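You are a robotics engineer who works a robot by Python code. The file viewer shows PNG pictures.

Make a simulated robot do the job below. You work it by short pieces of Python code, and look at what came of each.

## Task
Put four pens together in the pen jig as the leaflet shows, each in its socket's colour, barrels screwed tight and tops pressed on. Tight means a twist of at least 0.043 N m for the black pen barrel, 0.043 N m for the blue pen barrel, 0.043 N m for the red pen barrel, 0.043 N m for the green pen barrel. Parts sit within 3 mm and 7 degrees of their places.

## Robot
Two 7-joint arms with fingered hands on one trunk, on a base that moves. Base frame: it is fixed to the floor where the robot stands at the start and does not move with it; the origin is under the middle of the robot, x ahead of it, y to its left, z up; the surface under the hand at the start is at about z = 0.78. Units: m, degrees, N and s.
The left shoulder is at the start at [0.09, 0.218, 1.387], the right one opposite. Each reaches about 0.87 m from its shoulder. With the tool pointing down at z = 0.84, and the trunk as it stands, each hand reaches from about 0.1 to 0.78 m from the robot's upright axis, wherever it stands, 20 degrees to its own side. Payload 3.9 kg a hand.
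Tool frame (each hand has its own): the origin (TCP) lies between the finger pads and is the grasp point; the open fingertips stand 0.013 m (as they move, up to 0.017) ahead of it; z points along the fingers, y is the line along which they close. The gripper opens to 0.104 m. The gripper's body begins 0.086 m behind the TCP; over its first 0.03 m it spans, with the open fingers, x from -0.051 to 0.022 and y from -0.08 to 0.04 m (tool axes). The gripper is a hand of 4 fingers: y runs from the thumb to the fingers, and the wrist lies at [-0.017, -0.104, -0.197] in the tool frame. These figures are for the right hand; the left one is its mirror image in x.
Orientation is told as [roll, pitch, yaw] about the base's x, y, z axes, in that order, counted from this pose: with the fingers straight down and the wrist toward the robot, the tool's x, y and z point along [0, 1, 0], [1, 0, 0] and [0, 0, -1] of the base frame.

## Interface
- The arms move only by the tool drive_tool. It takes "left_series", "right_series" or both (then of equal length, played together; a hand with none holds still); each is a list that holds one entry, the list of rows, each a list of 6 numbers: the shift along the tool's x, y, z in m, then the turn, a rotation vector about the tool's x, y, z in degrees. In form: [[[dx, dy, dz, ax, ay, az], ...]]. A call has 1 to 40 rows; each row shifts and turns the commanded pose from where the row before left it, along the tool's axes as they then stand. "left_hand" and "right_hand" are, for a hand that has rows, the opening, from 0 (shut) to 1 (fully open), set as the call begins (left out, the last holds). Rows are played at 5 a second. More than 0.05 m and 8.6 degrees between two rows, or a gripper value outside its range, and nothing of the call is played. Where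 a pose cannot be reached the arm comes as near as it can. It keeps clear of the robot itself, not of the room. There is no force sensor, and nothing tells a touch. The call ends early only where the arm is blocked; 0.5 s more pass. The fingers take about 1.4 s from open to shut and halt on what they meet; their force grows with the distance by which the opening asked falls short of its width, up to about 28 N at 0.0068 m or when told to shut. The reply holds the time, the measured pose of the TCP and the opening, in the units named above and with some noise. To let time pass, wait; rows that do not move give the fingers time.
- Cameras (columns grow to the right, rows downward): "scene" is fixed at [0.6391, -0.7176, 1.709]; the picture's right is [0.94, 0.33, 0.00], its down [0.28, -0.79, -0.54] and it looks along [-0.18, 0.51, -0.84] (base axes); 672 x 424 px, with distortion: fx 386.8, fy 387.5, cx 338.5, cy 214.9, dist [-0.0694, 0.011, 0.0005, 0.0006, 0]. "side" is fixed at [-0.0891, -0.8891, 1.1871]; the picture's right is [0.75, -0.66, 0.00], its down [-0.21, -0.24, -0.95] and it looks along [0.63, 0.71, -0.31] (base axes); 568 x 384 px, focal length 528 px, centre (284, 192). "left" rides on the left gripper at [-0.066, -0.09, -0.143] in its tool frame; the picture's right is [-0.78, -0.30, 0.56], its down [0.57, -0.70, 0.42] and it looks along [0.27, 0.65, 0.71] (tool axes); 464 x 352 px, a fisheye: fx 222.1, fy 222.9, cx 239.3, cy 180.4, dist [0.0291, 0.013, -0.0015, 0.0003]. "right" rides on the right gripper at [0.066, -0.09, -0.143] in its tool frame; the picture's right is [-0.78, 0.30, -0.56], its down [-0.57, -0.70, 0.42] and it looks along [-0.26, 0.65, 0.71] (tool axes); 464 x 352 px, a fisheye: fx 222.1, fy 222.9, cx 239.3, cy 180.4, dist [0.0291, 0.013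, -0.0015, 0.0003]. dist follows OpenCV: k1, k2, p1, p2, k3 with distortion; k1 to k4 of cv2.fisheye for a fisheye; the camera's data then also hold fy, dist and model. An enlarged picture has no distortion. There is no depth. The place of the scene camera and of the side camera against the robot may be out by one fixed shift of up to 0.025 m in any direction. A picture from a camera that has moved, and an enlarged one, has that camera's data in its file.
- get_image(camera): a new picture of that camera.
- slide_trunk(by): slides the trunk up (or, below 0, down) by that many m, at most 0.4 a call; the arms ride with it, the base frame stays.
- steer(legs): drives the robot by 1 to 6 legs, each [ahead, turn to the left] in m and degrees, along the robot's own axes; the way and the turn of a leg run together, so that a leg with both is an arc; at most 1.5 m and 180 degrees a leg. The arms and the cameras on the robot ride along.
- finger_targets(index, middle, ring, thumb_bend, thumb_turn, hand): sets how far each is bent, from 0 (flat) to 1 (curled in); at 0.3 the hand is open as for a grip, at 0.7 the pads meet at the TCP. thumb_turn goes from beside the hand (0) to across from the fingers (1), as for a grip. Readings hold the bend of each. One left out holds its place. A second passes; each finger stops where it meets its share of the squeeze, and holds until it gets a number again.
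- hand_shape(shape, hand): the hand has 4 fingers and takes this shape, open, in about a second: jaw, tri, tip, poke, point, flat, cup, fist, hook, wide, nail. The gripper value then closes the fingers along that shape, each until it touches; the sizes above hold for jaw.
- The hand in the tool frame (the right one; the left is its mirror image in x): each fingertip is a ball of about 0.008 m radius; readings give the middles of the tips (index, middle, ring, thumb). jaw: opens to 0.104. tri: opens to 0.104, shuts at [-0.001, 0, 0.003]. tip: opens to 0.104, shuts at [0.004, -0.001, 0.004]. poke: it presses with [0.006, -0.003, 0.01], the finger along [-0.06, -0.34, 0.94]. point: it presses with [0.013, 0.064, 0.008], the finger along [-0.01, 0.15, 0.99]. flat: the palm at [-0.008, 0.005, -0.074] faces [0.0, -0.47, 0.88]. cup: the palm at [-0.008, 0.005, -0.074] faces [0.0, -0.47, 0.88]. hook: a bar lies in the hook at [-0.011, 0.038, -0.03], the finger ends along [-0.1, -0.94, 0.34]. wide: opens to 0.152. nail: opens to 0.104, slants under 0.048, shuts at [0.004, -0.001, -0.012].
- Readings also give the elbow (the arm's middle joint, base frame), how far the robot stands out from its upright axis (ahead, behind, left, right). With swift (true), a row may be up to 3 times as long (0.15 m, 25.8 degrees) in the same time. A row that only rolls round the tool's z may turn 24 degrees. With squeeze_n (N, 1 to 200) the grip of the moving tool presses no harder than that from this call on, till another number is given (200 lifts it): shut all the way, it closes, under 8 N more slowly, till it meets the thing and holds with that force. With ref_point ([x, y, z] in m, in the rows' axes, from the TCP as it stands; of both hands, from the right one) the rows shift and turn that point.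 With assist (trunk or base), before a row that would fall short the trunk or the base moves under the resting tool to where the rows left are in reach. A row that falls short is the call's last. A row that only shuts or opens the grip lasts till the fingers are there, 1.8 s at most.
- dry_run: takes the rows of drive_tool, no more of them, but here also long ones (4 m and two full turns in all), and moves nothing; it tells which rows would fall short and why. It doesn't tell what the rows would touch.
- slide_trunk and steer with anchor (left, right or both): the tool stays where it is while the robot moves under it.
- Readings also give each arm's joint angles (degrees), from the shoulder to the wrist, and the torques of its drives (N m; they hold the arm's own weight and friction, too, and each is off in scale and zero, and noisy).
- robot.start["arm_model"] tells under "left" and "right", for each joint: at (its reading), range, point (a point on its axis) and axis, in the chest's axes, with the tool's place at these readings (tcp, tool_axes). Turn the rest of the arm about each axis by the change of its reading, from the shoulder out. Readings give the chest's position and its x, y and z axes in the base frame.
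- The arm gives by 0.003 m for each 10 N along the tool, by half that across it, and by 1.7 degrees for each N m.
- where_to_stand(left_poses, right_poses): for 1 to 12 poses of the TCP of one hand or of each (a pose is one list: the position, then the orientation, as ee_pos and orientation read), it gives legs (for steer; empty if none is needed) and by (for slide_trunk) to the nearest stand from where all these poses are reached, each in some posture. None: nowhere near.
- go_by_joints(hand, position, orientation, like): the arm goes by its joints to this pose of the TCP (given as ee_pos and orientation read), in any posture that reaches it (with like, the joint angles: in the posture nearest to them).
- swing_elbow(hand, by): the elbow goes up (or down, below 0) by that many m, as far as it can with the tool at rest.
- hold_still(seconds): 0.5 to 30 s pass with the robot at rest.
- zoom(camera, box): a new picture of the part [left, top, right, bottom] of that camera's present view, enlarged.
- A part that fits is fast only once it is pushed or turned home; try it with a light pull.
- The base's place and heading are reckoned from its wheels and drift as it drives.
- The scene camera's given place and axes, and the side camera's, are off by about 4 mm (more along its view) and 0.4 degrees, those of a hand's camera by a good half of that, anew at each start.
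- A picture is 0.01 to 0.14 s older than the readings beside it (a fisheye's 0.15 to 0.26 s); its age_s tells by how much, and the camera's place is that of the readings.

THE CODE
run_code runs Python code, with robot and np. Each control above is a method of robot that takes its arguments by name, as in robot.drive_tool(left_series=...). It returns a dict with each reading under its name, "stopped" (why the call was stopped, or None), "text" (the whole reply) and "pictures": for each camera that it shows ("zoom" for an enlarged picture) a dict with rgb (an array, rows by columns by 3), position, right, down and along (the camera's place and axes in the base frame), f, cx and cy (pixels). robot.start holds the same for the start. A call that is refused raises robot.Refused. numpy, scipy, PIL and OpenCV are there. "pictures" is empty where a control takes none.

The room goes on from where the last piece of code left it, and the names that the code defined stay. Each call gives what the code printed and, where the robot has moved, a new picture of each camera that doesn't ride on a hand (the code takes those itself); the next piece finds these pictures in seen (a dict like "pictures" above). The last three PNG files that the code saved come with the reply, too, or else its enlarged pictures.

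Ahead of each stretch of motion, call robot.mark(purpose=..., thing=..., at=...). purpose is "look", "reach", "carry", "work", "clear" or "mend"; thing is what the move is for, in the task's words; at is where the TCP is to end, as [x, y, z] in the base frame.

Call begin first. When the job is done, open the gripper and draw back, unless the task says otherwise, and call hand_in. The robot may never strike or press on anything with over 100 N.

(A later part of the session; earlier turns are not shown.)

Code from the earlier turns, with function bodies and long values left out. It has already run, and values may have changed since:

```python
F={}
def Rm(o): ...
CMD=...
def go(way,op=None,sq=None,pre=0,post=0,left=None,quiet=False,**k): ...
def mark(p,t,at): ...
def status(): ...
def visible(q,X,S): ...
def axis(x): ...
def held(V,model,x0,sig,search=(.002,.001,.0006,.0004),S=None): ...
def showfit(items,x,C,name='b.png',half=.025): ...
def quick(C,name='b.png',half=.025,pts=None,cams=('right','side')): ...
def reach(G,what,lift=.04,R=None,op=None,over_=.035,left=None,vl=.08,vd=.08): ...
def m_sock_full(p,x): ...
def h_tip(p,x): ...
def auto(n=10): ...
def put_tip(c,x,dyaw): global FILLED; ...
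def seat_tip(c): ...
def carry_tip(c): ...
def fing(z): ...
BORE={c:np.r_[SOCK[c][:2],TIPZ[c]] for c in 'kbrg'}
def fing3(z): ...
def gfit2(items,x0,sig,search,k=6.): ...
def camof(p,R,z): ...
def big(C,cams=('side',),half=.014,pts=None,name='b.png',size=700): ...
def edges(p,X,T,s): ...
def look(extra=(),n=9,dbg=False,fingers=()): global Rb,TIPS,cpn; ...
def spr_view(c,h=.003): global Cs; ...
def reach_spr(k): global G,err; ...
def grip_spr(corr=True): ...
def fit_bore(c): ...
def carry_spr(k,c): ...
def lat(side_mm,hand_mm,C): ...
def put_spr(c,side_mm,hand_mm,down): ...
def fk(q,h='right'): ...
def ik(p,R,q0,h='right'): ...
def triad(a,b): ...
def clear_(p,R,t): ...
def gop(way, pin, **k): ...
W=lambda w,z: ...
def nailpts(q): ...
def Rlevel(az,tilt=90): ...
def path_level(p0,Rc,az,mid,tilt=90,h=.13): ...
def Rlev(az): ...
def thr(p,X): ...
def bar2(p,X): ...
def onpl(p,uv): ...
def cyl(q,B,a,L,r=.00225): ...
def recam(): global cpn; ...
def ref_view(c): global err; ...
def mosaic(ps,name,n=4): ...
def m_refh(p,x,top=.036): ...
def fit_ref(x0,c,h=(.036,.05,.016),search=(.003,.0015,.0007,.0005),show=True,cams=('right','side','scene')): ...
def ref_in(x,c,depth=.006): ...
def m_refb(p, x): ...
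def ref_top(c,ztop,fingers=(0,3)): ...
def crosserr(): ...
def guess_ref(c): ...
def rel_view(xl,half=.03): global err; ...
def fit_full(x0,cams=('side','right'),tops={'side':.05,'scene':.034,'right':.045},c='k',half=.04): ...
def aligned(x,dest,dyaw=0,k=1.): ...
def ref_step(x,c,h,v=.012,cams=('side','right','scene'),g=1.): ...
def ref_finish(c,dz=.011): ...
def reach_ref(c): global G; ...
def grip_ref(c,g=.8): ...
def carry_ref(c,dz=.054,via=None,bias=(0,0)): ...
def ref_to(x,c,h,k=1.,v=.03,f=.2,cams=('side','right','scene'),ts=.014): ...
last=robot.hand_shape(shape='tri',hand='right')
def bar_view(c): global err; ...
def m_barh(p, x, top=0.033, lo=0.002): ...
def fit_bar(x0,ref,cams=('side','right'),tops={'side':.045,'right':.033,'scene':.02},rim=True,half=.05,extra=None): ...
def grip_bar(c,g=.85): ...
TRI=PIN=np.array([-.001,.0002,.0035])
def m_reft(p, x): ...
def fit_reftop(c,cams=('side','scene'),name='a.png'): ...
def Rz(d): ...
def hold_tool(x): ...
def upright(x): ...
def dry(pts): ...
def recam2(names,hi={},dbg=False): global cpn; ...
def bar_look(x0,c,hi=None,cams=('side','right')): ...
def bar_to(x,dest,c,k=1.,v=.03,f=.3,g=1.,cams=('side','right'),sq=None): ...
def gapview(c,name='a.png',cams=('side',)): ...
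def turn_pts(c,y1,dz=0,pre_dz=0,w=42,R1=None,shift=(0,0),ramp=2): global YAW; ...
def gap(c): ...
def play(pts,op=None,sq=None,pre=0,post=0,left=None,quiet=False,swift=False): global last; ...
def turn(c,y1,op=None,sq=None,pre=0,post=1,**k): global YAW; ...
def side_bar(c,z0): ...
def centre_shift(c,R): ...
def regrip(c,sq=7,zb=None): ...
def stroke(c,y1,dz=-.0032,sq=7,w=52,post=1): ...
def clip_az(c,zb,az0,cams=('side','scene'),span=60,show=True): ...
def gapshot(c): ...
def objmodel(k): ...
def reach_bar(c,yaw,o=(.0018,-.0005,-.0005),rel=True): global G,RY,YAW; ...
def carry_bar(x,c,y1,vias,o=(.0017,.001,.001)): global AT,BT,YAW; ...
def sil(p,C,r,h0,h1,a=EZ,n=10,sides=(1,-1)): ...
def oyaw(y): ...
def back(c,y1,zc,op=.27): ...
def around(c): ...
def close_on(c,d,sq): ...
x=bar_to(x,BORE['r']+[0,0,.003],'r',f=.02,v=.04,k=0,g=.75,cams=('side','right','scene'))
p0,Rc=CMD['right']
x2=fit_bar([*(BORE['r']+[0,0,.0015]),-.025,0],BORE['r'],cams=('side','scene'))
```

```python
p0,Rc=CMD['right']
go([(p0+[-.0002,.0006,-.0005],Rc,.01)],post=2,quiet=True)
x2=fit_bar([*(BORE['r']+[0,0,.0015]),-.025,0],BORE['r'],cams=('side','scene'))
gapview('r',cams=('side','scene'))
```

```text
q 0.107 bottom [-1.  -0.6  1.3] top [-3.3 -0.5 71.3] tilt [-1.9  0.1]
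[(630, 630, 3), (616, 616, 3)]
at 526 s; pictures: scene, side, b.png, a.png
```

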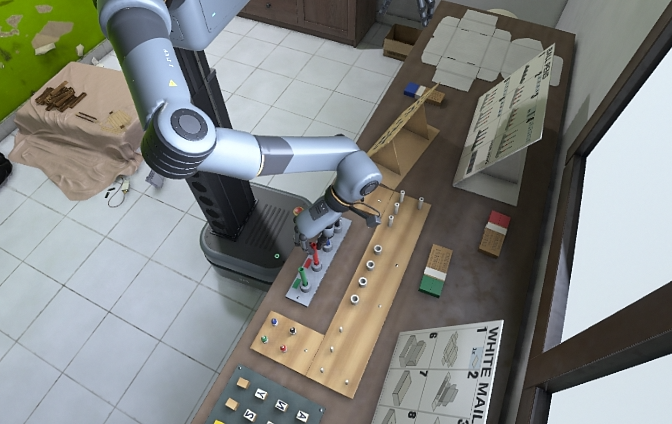

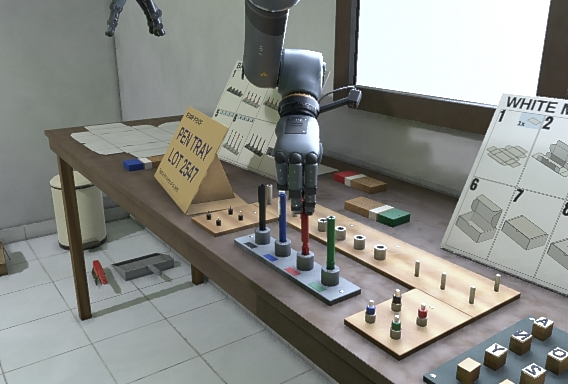

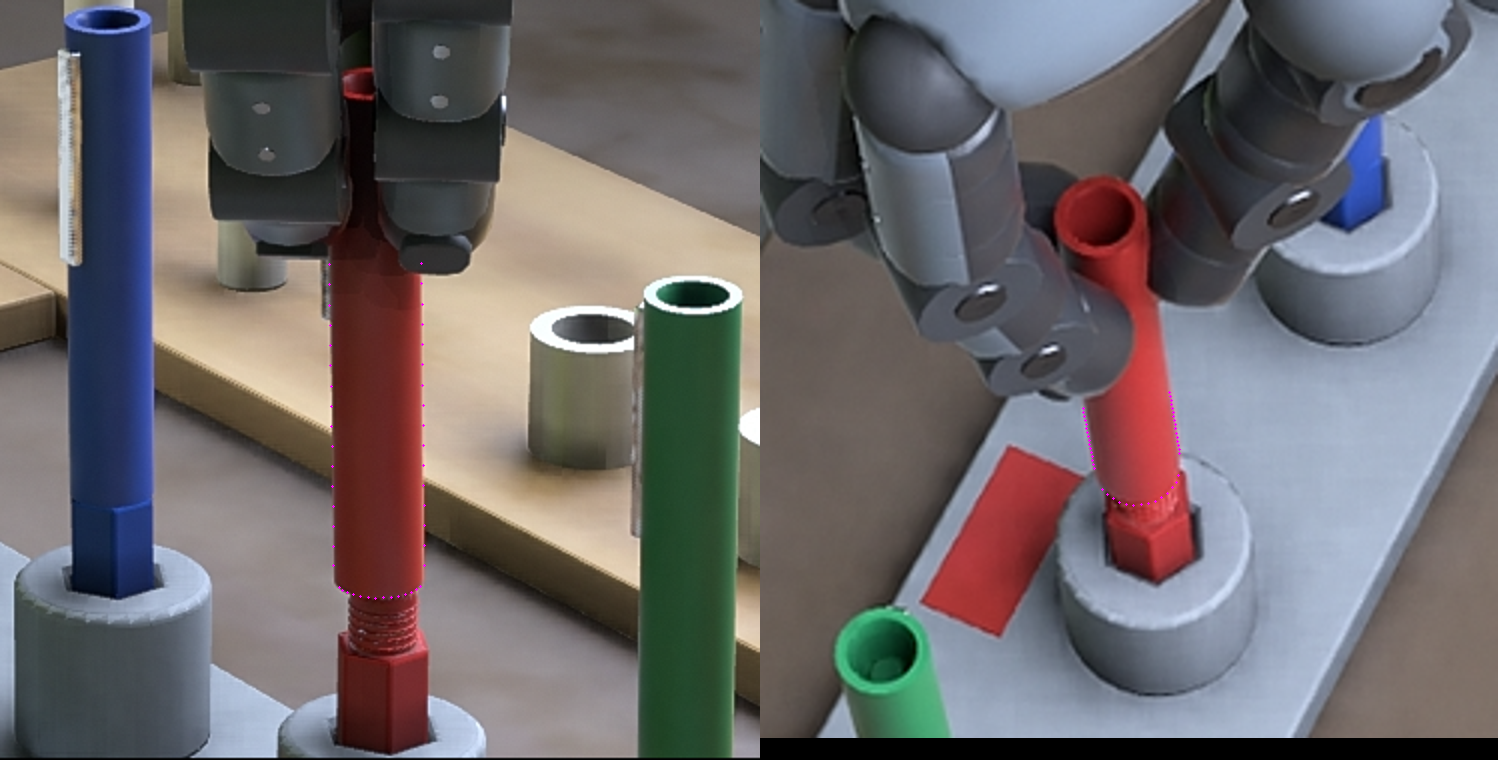

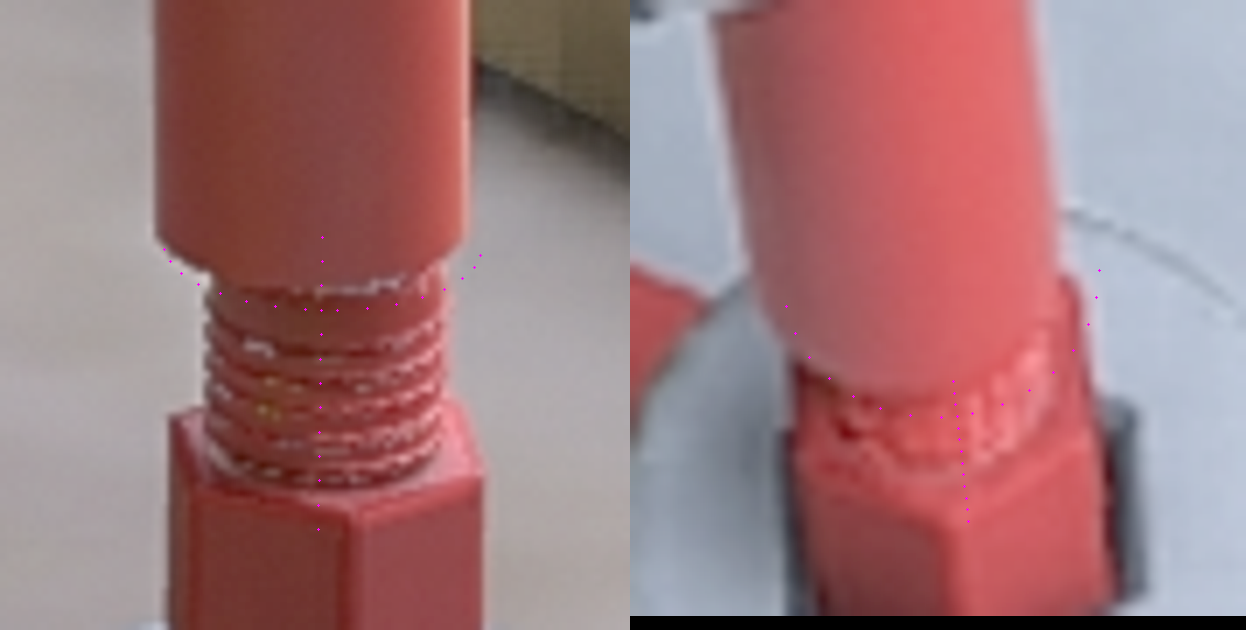

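```python
p0,Rc=CMD['right']
go([(p0+[.00035,0,-.0006],Rc,.01)],post=2,quiet=True)
x2=fit_bar([*(BORE['r']+[0,0,.001]),-.03,0],BORE['r'],cams=('side','scene'))
gapview('r',cams=('side','scene'))
```

```text
q 0.11 bottom [-0.2 -0.4 -0. ] top [-2.9 -1.1 69.9] tilt [-2.2 -0.6]
[(630, 630, 3), (616, 616, 3)]
at 527 s; pictures: scene, side, b.png, a.png
```

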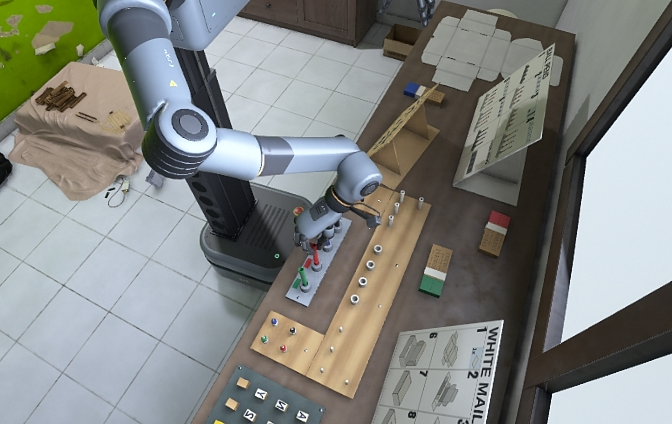

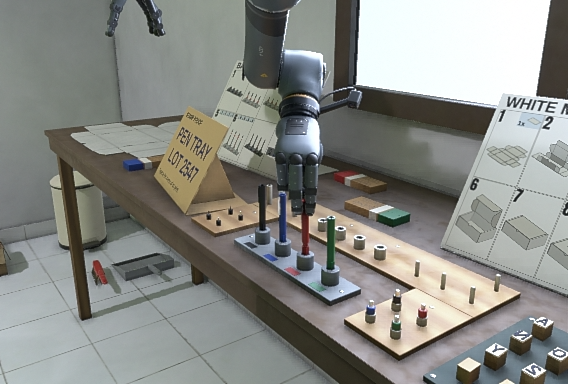

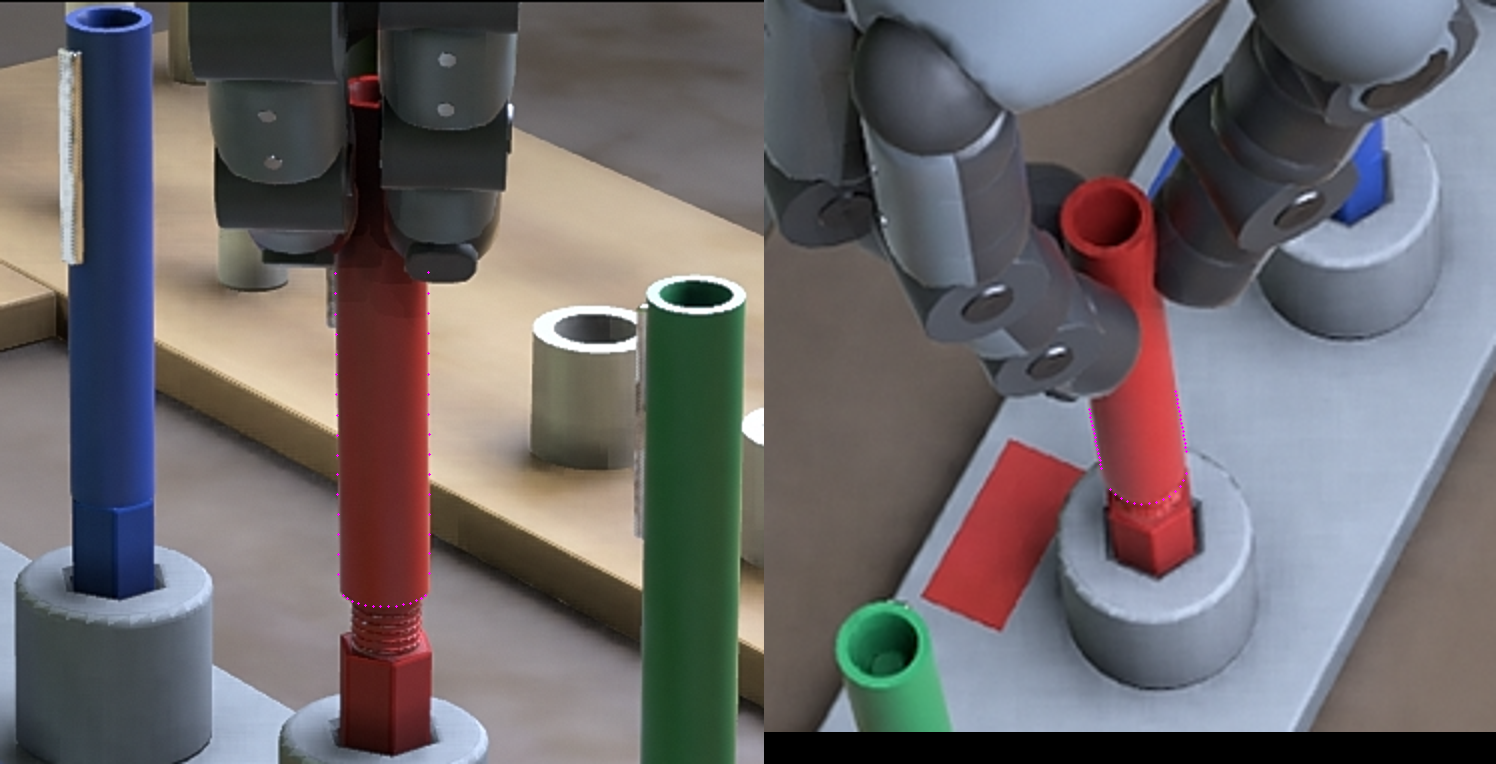

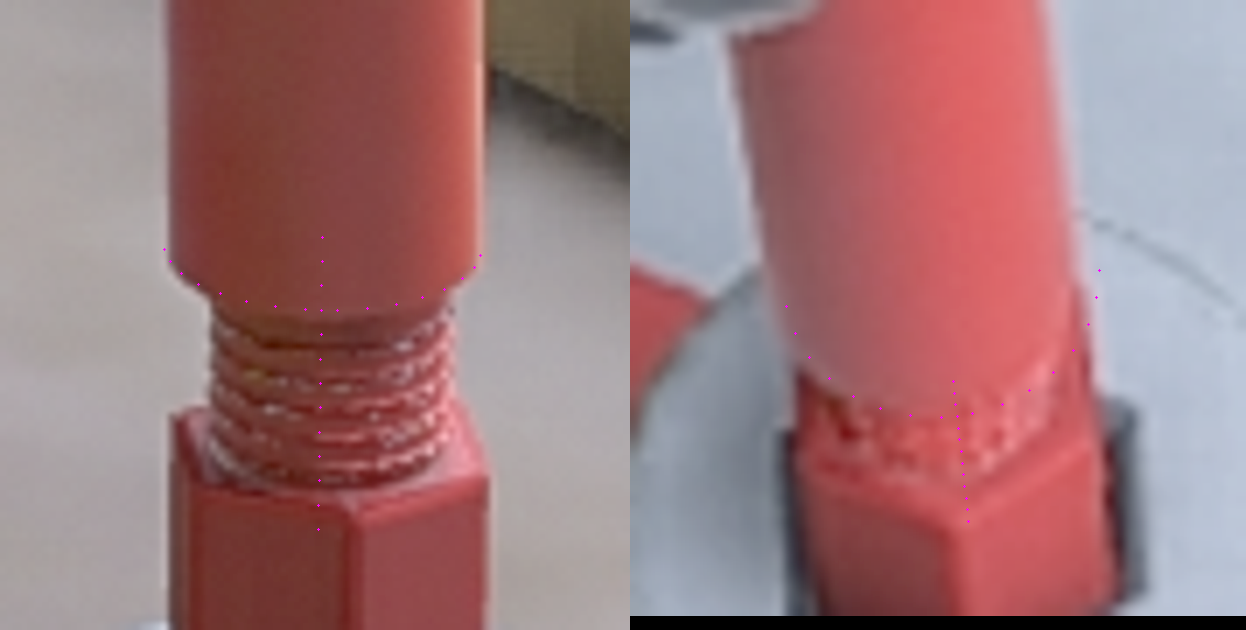

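```python
p0,Rc=CMD['right']
go([(p0+[.0001,0,-.0023],Rc,.01)],post=2,quiet=True)
look(['sock_r'],fingers=(0,1,3));status()
gapview('r',cams=('side','scene'))
```

```text
pnp ['sock_r', 'hold_g', 'hold_b', 'hold_k', 'sock_b', 'sock_g'] q 0.069 tips [[0.0072, 0.0087, 0.0039], [-0.0106, 0.0073, 0.0046], [-0.0007, -0.0117, 0.0032]]
true [ 0.4381 -0.3351  0.8923] true-cmd [0.0027 0.0003 0.0019] true-read [ 0.0003  0.0003 -0.0006] eul [   1.4705   -3.4844 -139.5784] pinch [ 0.4413 -0.3368  0.8887]
[(630, 630, 3), (616, 616, 3)]
at 528 s; pictures: scene, side, a.png
```

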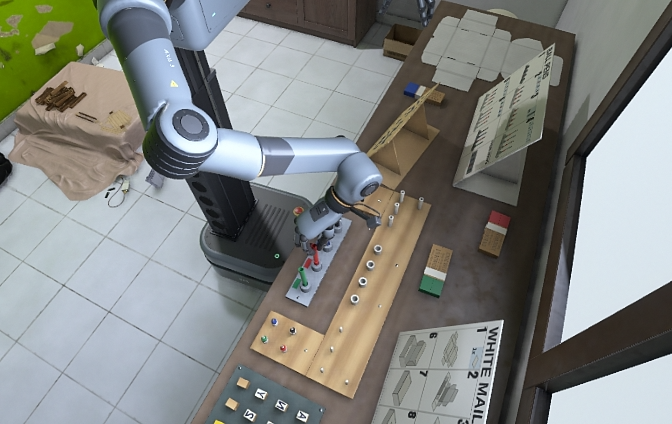

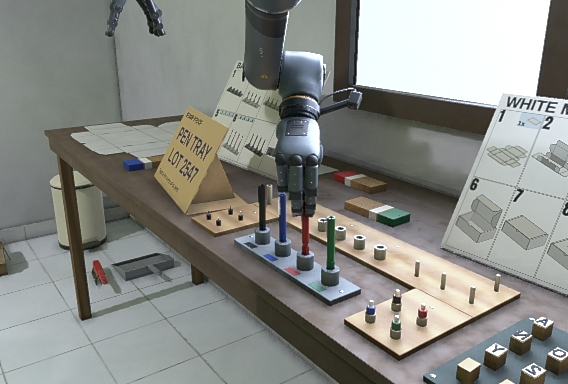

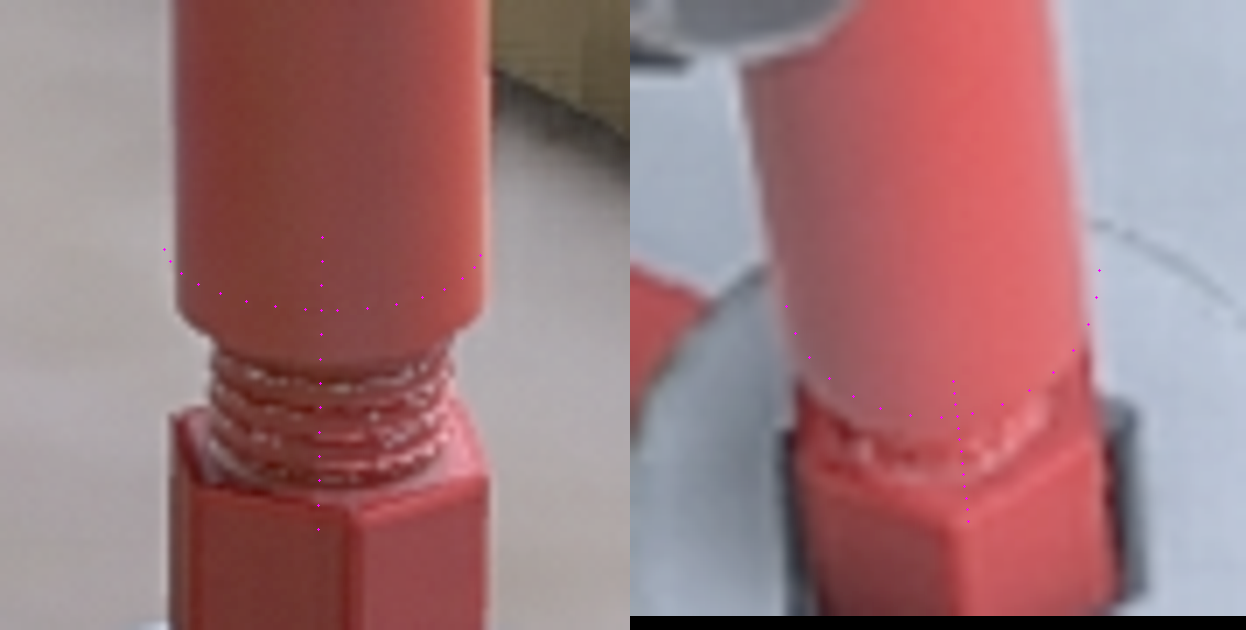

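```python
kw=dict(pre_dz=-.002,dz=-.0016,w=52,R1=Rm([0,0,-115]))
pts=turn_pts('r',-115,**kw)
want=np.r_[BORE['r'][:2],0]-Rm([0,0,-115])@np.array([-.0005,.002,0])-np.array([.0014,.0004,0])
sh=(want-pts[-1][0])[:2];print(CMD['right'][0],pts[-1][0],sh)
sh=np.clip(sh,-.002,.002)
mark('work','red barrel',pts[-1][0])
turn('r',-115,shift=sh,**kw)
look(['sock_r'],fingers=(0,1,3));status();print(CMD['right'][0],last['right_fingertips'])
gapview('r',cams=('side',))
clip_az('r',.831,117)
```

```text
[ 0.4354 -0.3354  0.8904] [ 0.4354 -0.3355  0.8869] [0.0024 0.0008]
yaw -115 rows 37 t 535.6 ori [-0.2, 0.2, -114.6] w 0.0017 q [4.2, 3.9, -8.8, 86.9, -27.1, -110.2, 118.6] tq [8.49, 0.28, 0.94, 7.63, -1.25, -0.39, -0.02] None
pnp ['sock_r', 'hold_b', 'hold_g', 'sock_b', 'hold_k', 'sock_g'] q 0.091 tips [[0.0071, 0.0086, 0.0039], [-0.0104, 0.0074, 0.0046], [-0.0007, -0.0117, 0.0032]]
true [ 0.44   -0.3331  0.8897] true-cmd [0.0031 0.0009 0.0028] true-read [ 0.0019  0.0005 -0.001 ] eul [  -0.3195    0.1008 -114.3113] pinch [ 0.4435 -0.3329  0.8861]
[ 0.4369 -0.3339  0.8869] [[0.0071, 0.0086, 0.0039], [-0.0106, 0.0073, 0.0046], [-0.0298, -0.0055, -0.0649], [-0.0007, -0.0117, 0.0032]]
[(630, 630, 3)]
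[(610, 610, 3), (624, 624, 3)]
at 536 s; pictures: scene, side, a.png, c.png
```

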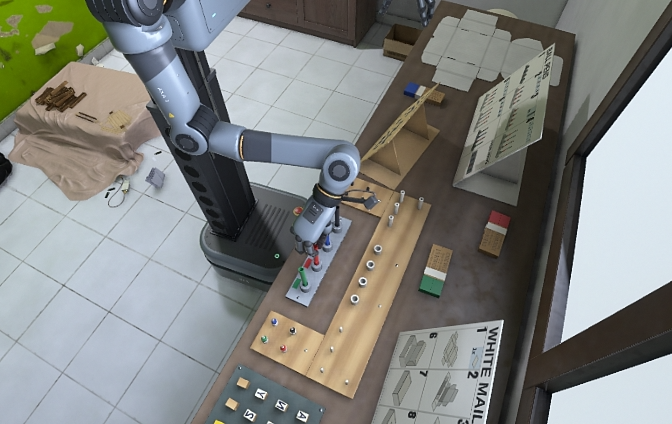

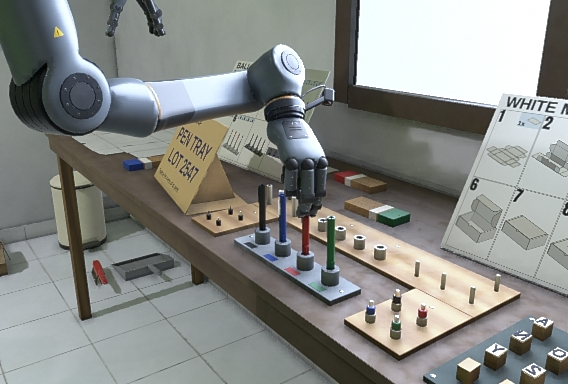

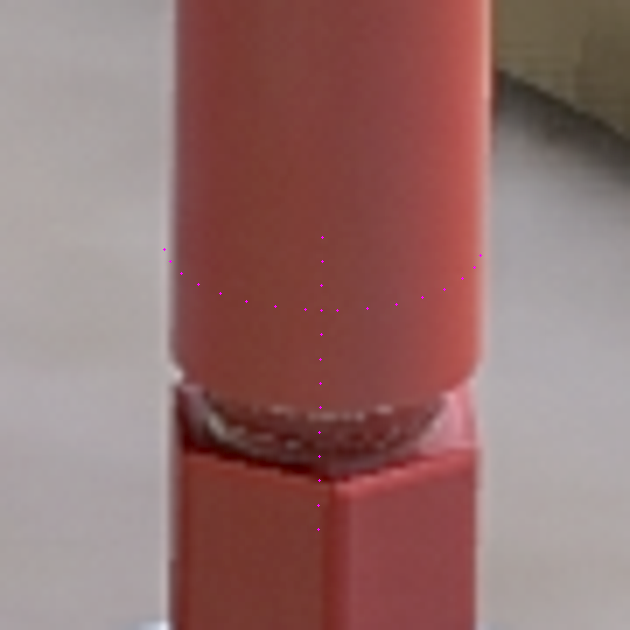

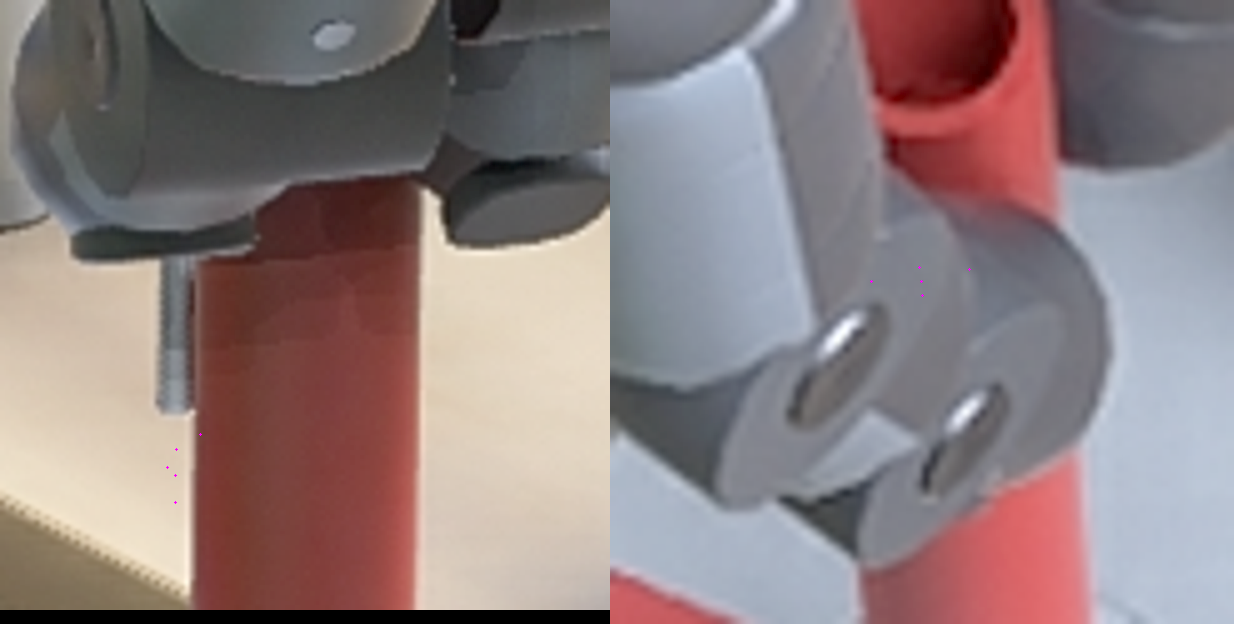

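```python
back('r',225,.8892)
look(['sock_r'],fingers=(0,1,3));p,R=status()
x=fit_bar([*BORE['r'][:2],BORE['r'][2]-.0052,0,0],BORE['r'],rim=True)
e=R.T@(x[:3]+axis(x)*.058-p)-TRI;print('axis - centre (tool)',(e*1e3).round(1))
gapview('r',cams=('side',))
```

```text
yaw 225 rows 23 t 542.4 ori [-0.4, -0.1, -134.2] w 0.0264 q [48.8, 59.5, -83.7, 97.5, 72.3, -95.4, -172.8] tq [12.15, 6.36, 7.49, 1.27, -0.78, -0.9, 0.01] None
pnp ['sock_r', 'hold_g', 'hold_b', 'hold_k', 'sock_b', 'sock_g'] q 0.114 tips [[0.0095, 0.0216, 0.0041], [-0.0112, 0.0223, 0.0043], [-0.0008, -0.0225, 0.0031]]
true [ 0.4388 -0.3386  0.8931] true-cmd [ 0.002  -0.0008  0.0039] true-read [ 0.0004 -0.0001 -0.0015] eul [  -0.4399   -0.2437 -134.5636] pinch [ 0.4422 -0.3413  0.8895]
q 0.113 bottom [ 0.4  0.1 -5.5] top [-1.   1.  64.5] tilt [-1.1  0.7]
axis - centre (tool) [-2.6 -1.6  2. ]
[(630, 630, 3)]
at 542 s; pictures: scene, side, b.png, a.png
```

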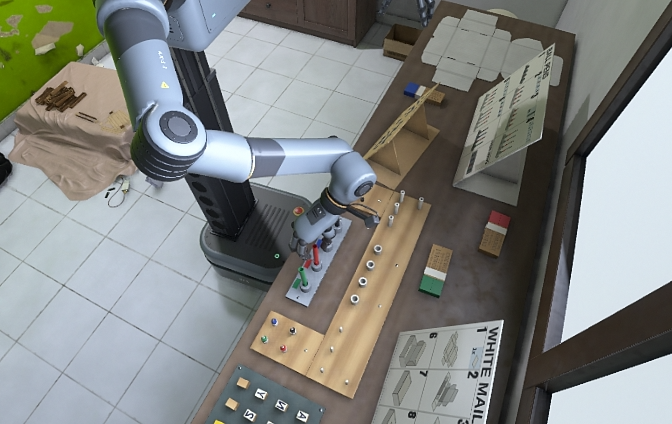

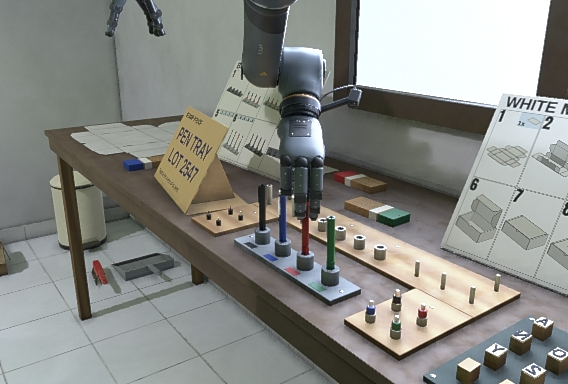

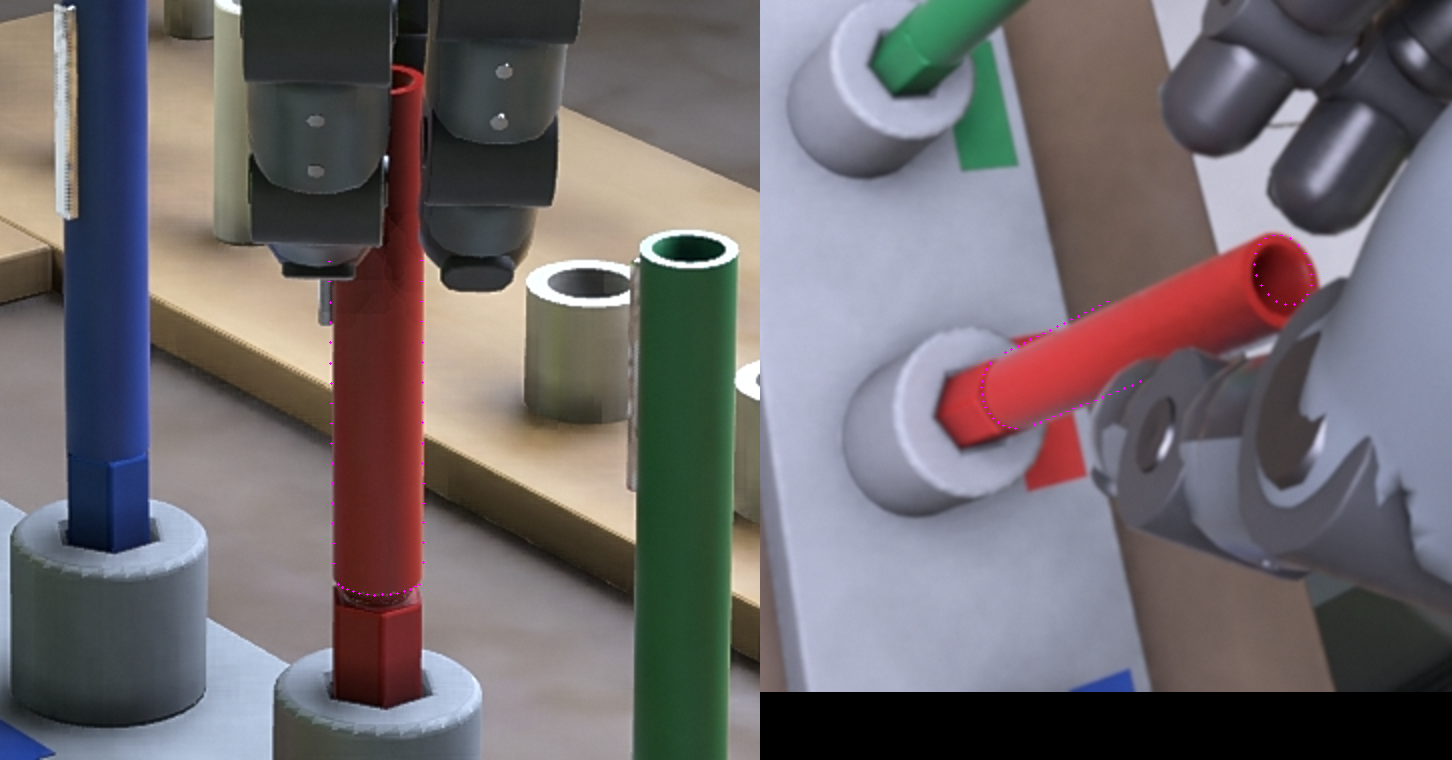

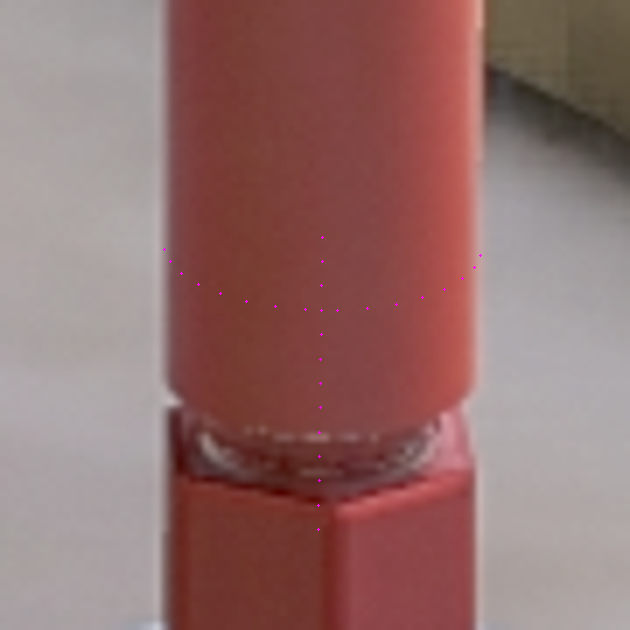

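```python
close_on('r',R@np.array([-.0013,-.0011,.0015]),7)
turn('r',-115,dz=-.002,w=55)
gapview('r',cams=('side',),name='c.png')
print(CMD['right'][0],last['right_fingertips'])
turn('r',227,op=.27,pre=1,w=85,R1=Rm([0,0,227]),dz=.8866-CMD['right'][0][2],ramp=3,post=0,shift=centre_shift('r',None)+[0,.0018])
look(['sock_r'],fingers=(0,1,3));p,R=status()
x=fit_bar([*BORE['r'][:2],BORE['r'][2]-.0064,0,0],BORE['r'],rim=True)
e=R.T@(x[:3]+axis(x)*.058-p)-TRI;print('axis - centre (tool)',(e*1e3).round(1))
gapview('r',cams=('side',))
```

```text
w 0.0026 [[0.0073, 0.0086, 0.0043], [-0.0111, 0.0084, 0.0045], [-0.0304, -0.0077, -0.0548], [-0.0003, -0.0115, 0.0031]]
yaw -115 rows 33 t 550.9 ori [-0.2, 0.2, -114.5] w 0.004 q [4.1, 6.2, -10.8, 87.2, -24.2, -110.8, 120.4] tq [8.13, 0.63, 1.64, 7.06, -1.29, -0.49, 0.04] None
[(630, 630, 3)]
[ 0.437  -0.3353  0.8857] [[0.0066, 0.0063, 0.0035], [-0.0111, 0.0084, 0.0045], [-0.0299, -0.0039, -0.0635], [-0.0003, -0.0094, 0.003]]
yaw 227 rows 24 t 558.0 ori [-0.3, -0.1, -132.6] w 0.029 q [54.0, 59.3, -90.9, 97.6, 74.6, -91.6, -172.5] tq [12.56, 6.93, 6.81, 1.2, -0.75, -0.87, 0.07] None
pnp ['sock_r', 'hold_b', 'hold_g', 'hold_k', 'sock_b', 'sock_g'] q 0.076 tips [[0.0092, 0.0222, 0.0043], [-0.0103, 0.0223, 0.0037], [0.0001, -0.0222, 0.0021]]
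true [ 0.4414 -0.3362  0.8885] true-cmd [ 0.004  -0.0001  0.0019] true-read [ 0.0025  0.0011 -0.0007] eul [  -0.3675   -0.1714 -132.5491] pinch [ 0.4448 -0.3393  0.8853]
q 0.082 bottom [ 0.7  0.9 -7. ] top [-2.9 -0.1 62.9] tilt [-3.  -0.8]
axis - centre (tool) [-3.4  3.4 -1. ]
[(630, 630, 3)]
at 558 s; pictures: scene, side, c.png, b.png, a.png
```

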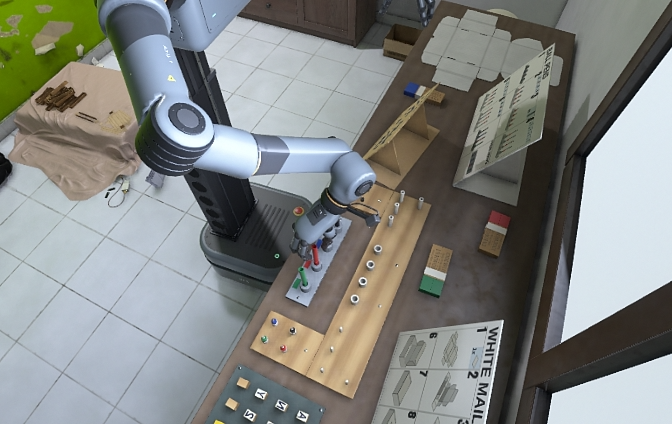

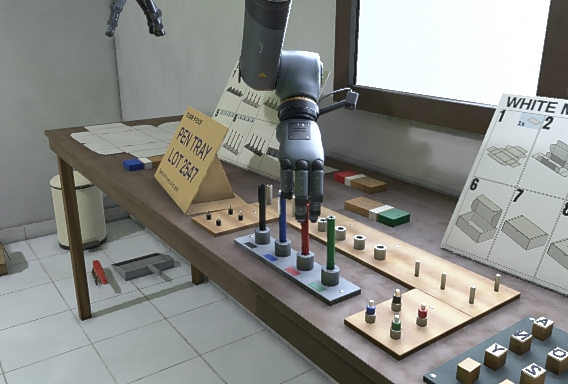

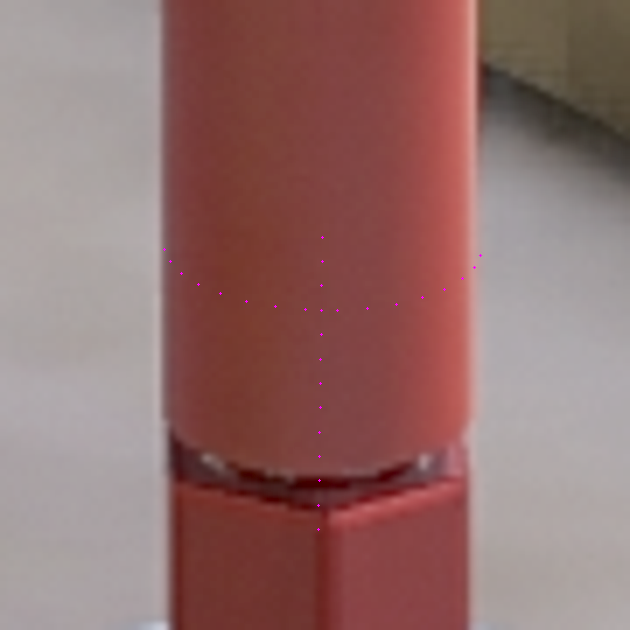

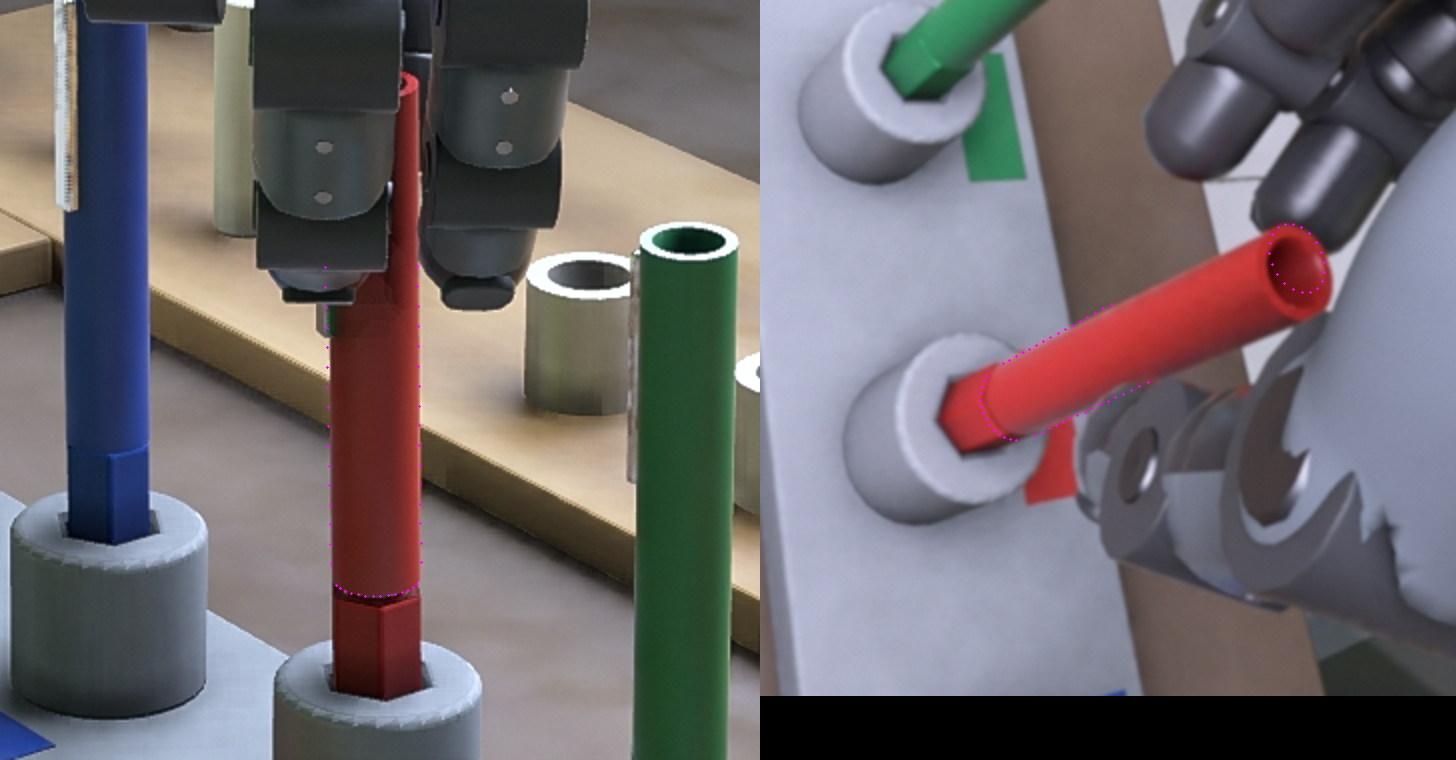

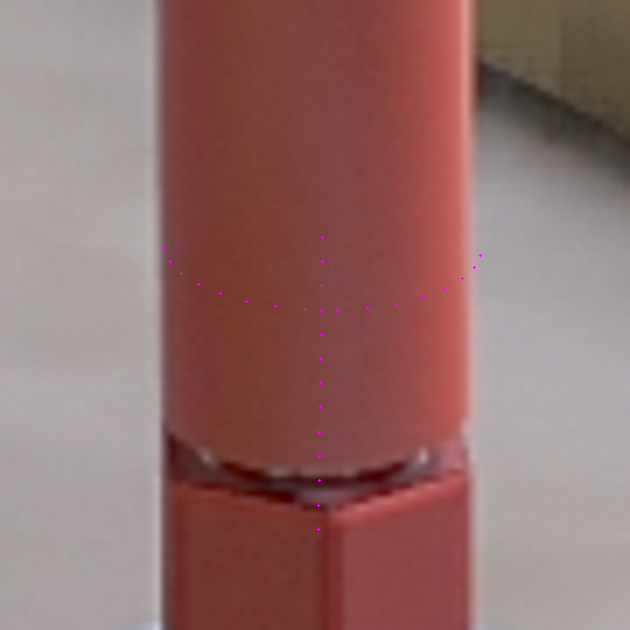

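```python
close_on('r',np.array([-.002,-.0004,0]),7)
turn('r',-118,dz=-.0022,w=55)
gapview('r',cams=('side',),name='c.png')
print(CMD['right'][0],last['right_fingertips'])
back('r',40,.8852)
look(['sock_r'],fingers=(0,1,3));p,R=status()
x=fit_bar([*BORE['r'][:2],BORE['r'][2]-.0077,0,0],BORE['r'],rim=True)
e=R.T@(x[:3]+axis(x)*.058-p)-TRI;print('axis - centre (tool)',(e*1e3).round(1),'bore-centre',(BORE['r']-p-R@TRI)[:2]*1e3)
gapview('r',cams=('side',))
```

```text
w 0.0081 [[0.0076, 0.0091, 0.0041], [-0.0107, 0.0105, 0.0044], [-0.0299, -0.0061, -0.0546], [0.0, -0.0154, 0.0031]]
yaw -118 rows 34 t 567.2 ori [-0.2, 0.2, -117.5] w 0.0048 q [4.9, 9.3, -13.1, 86.8, -18.9, -112.8, 125.3] tq [8.37, 1.21, 1.9, 7.12, -1.25, -0.56, 0.01] None
[(630, 630, 3)]
[ 0.436  -0.3361  0.8844] [[0.0074, 0.0052, 0.0028], [-0.0113, 0.008, 0.0027], [-0.0297, -0.0041, -0.0635], [0.0005, -0.0118, 0.0015]]
yaw 40 rows 13 t 571.7 ori [-0.1, -0.1, 40.6] w 0.0286 q [23.4, 85.8, -74.8, 110.3, 55.0, -6.3, 8.4] tq [7.48, 10.25, 7.21, 1.29, -0.51, 0.76, 0.01] None
pnp ['sock_r', 'sock_g', 'sock_b', 'sock_k', 'spr2', 'spr4', 'spr1', 'spr3'] q 0.077 tips [[0.0087, 0.0209, 0.0049], [-0.0099, 0.0222, 0.0043], [0.0003, -0.0231, 0.0031]]
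true [ 0.4393 -0.3349  0.8859] true-cmd [ 0.0038 -0.0008  0.0007] true-read [ 0.0026  0.0011 -0.0003] eul [-0.1083 -0.095  40.5881] pinch [ 0.4355 -0.3322  0.8819]
q 0.081 bottom [-0.5 -0.5 -7.5] top [-2.3  0.1 62.5] tilt [-1.4  0.4]
axis - centre (tool) [ 2.3 -3.3 -3.2] bore-centre [-2.0896 -0.3417]
[(630, 630, 3)]
at 572 s; pictures: scene, side, c.png, b.png, a.png
```

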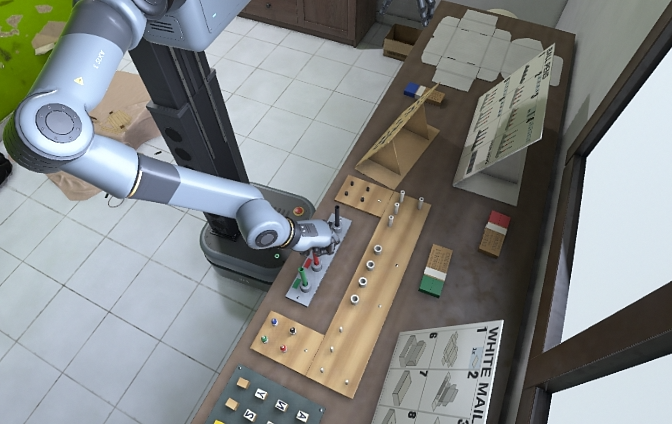

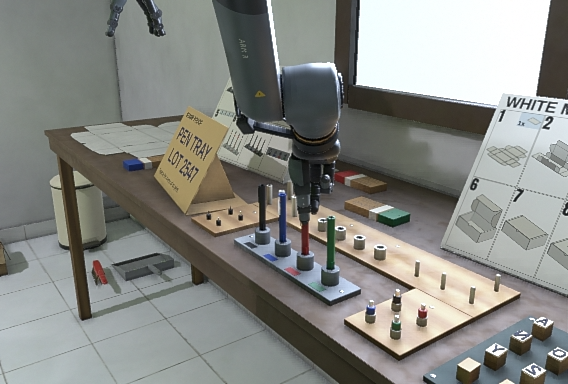

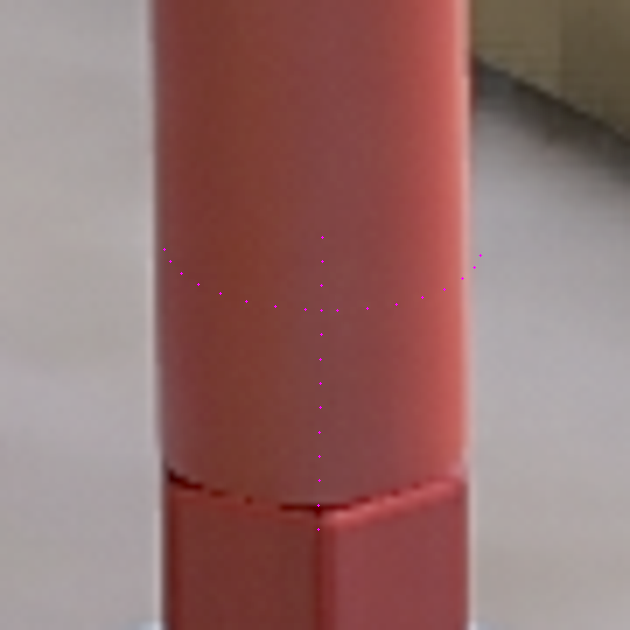

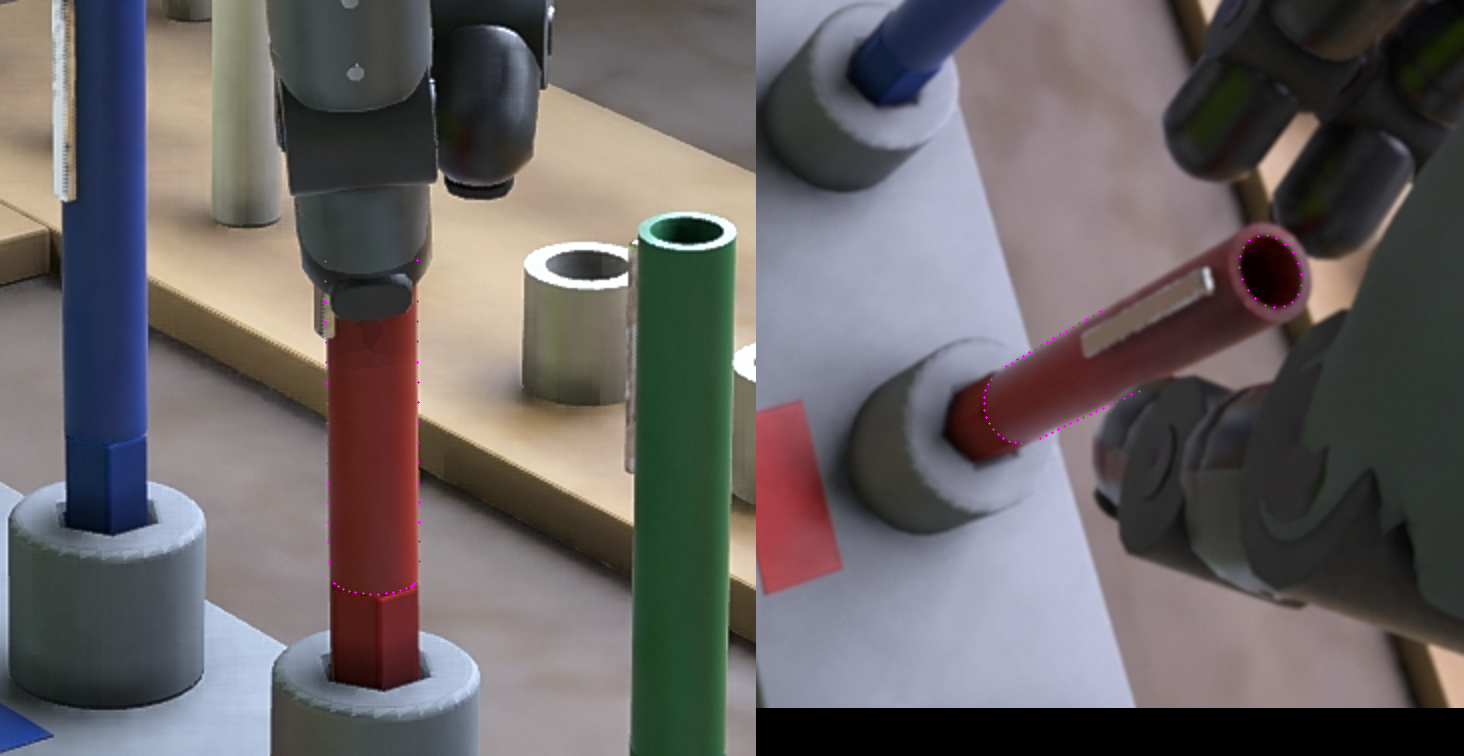

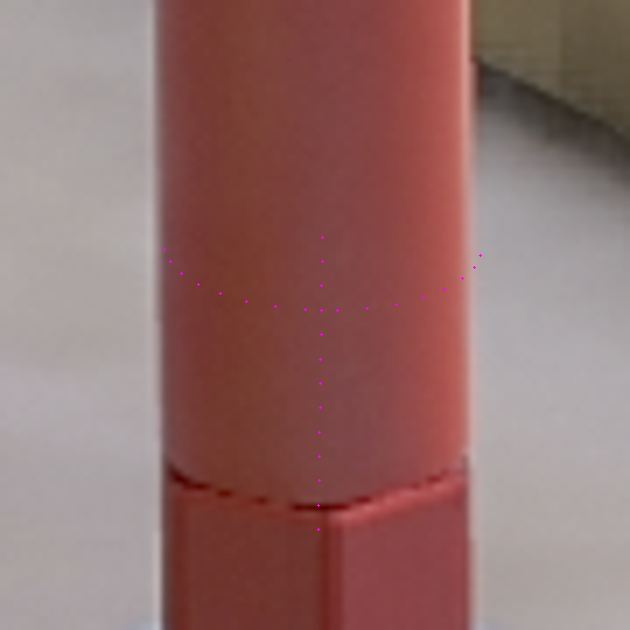

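```python
close_on('r',np.array([-.0018,-.0002,.002]),14)
turn('r',-105,dz=-.0026,w=50,post=2)
gapview('r',cams=('side',))
look(['sock_r'],fingers=(0,1,3));p,R=status();print(last['right_fingertips'])
clip_az('r',.827,85)
big(np.r_[BORE['r'][:2],.875],cams=('right','scene'),half=.03,size=640,name='b.png')
```

```text
w 0.0027 [[0.008, 0.0107, 0.0038], [-0.0105, 0.0063, 0.0038], [-0.0297, -0.0066, -0.0547], [0.0011, -0.0123, 0.0021]]
yaw -105 rows 17 t 577.0 ori [-0.1, 0.2, -104.7] w 0.0005 q [1.5, 11.6, -16.4, 90.7, -21.0, -107.2, 116.4] tq [6.72, 1.3, 3.22, 6.34, -1.36, -0.25, 0.15] None
[(630, 630, 3)]
pnp ['sock_r', 'hold_b', 'hold_r', 'sock_b', 'hold_g', 'hold_k'] q 0.068 tips [[0.0083, 0.0097, 0.0029], [-0.0114, -0.0009, 0.0018], [-0.0075, -0.0068, 0.0014]]
true [ 0.4405 -0.3345  0.8863] true-cmd [0.0014 0.0009 0.0017] true-read [ 0.0013  0.0009 -0.0013] eul [  -0.2095    0.127  -104.5441] pinch [ 0.4405 -0.336   0.8841]
[[0.0084, 0.0097, 0.0028], [-0.0114, -0.0009, 0.0019], [-0.0298, -0.0055, -0.0645], [-0.0075, -0.0068, 0.0014]]
[(610, 610, 3), (624, 624, 3)]
[(808, 808, 3), (592, 592, 3)]
at 577 s; pictures: scene, side, a.png, c.png, b.png
```

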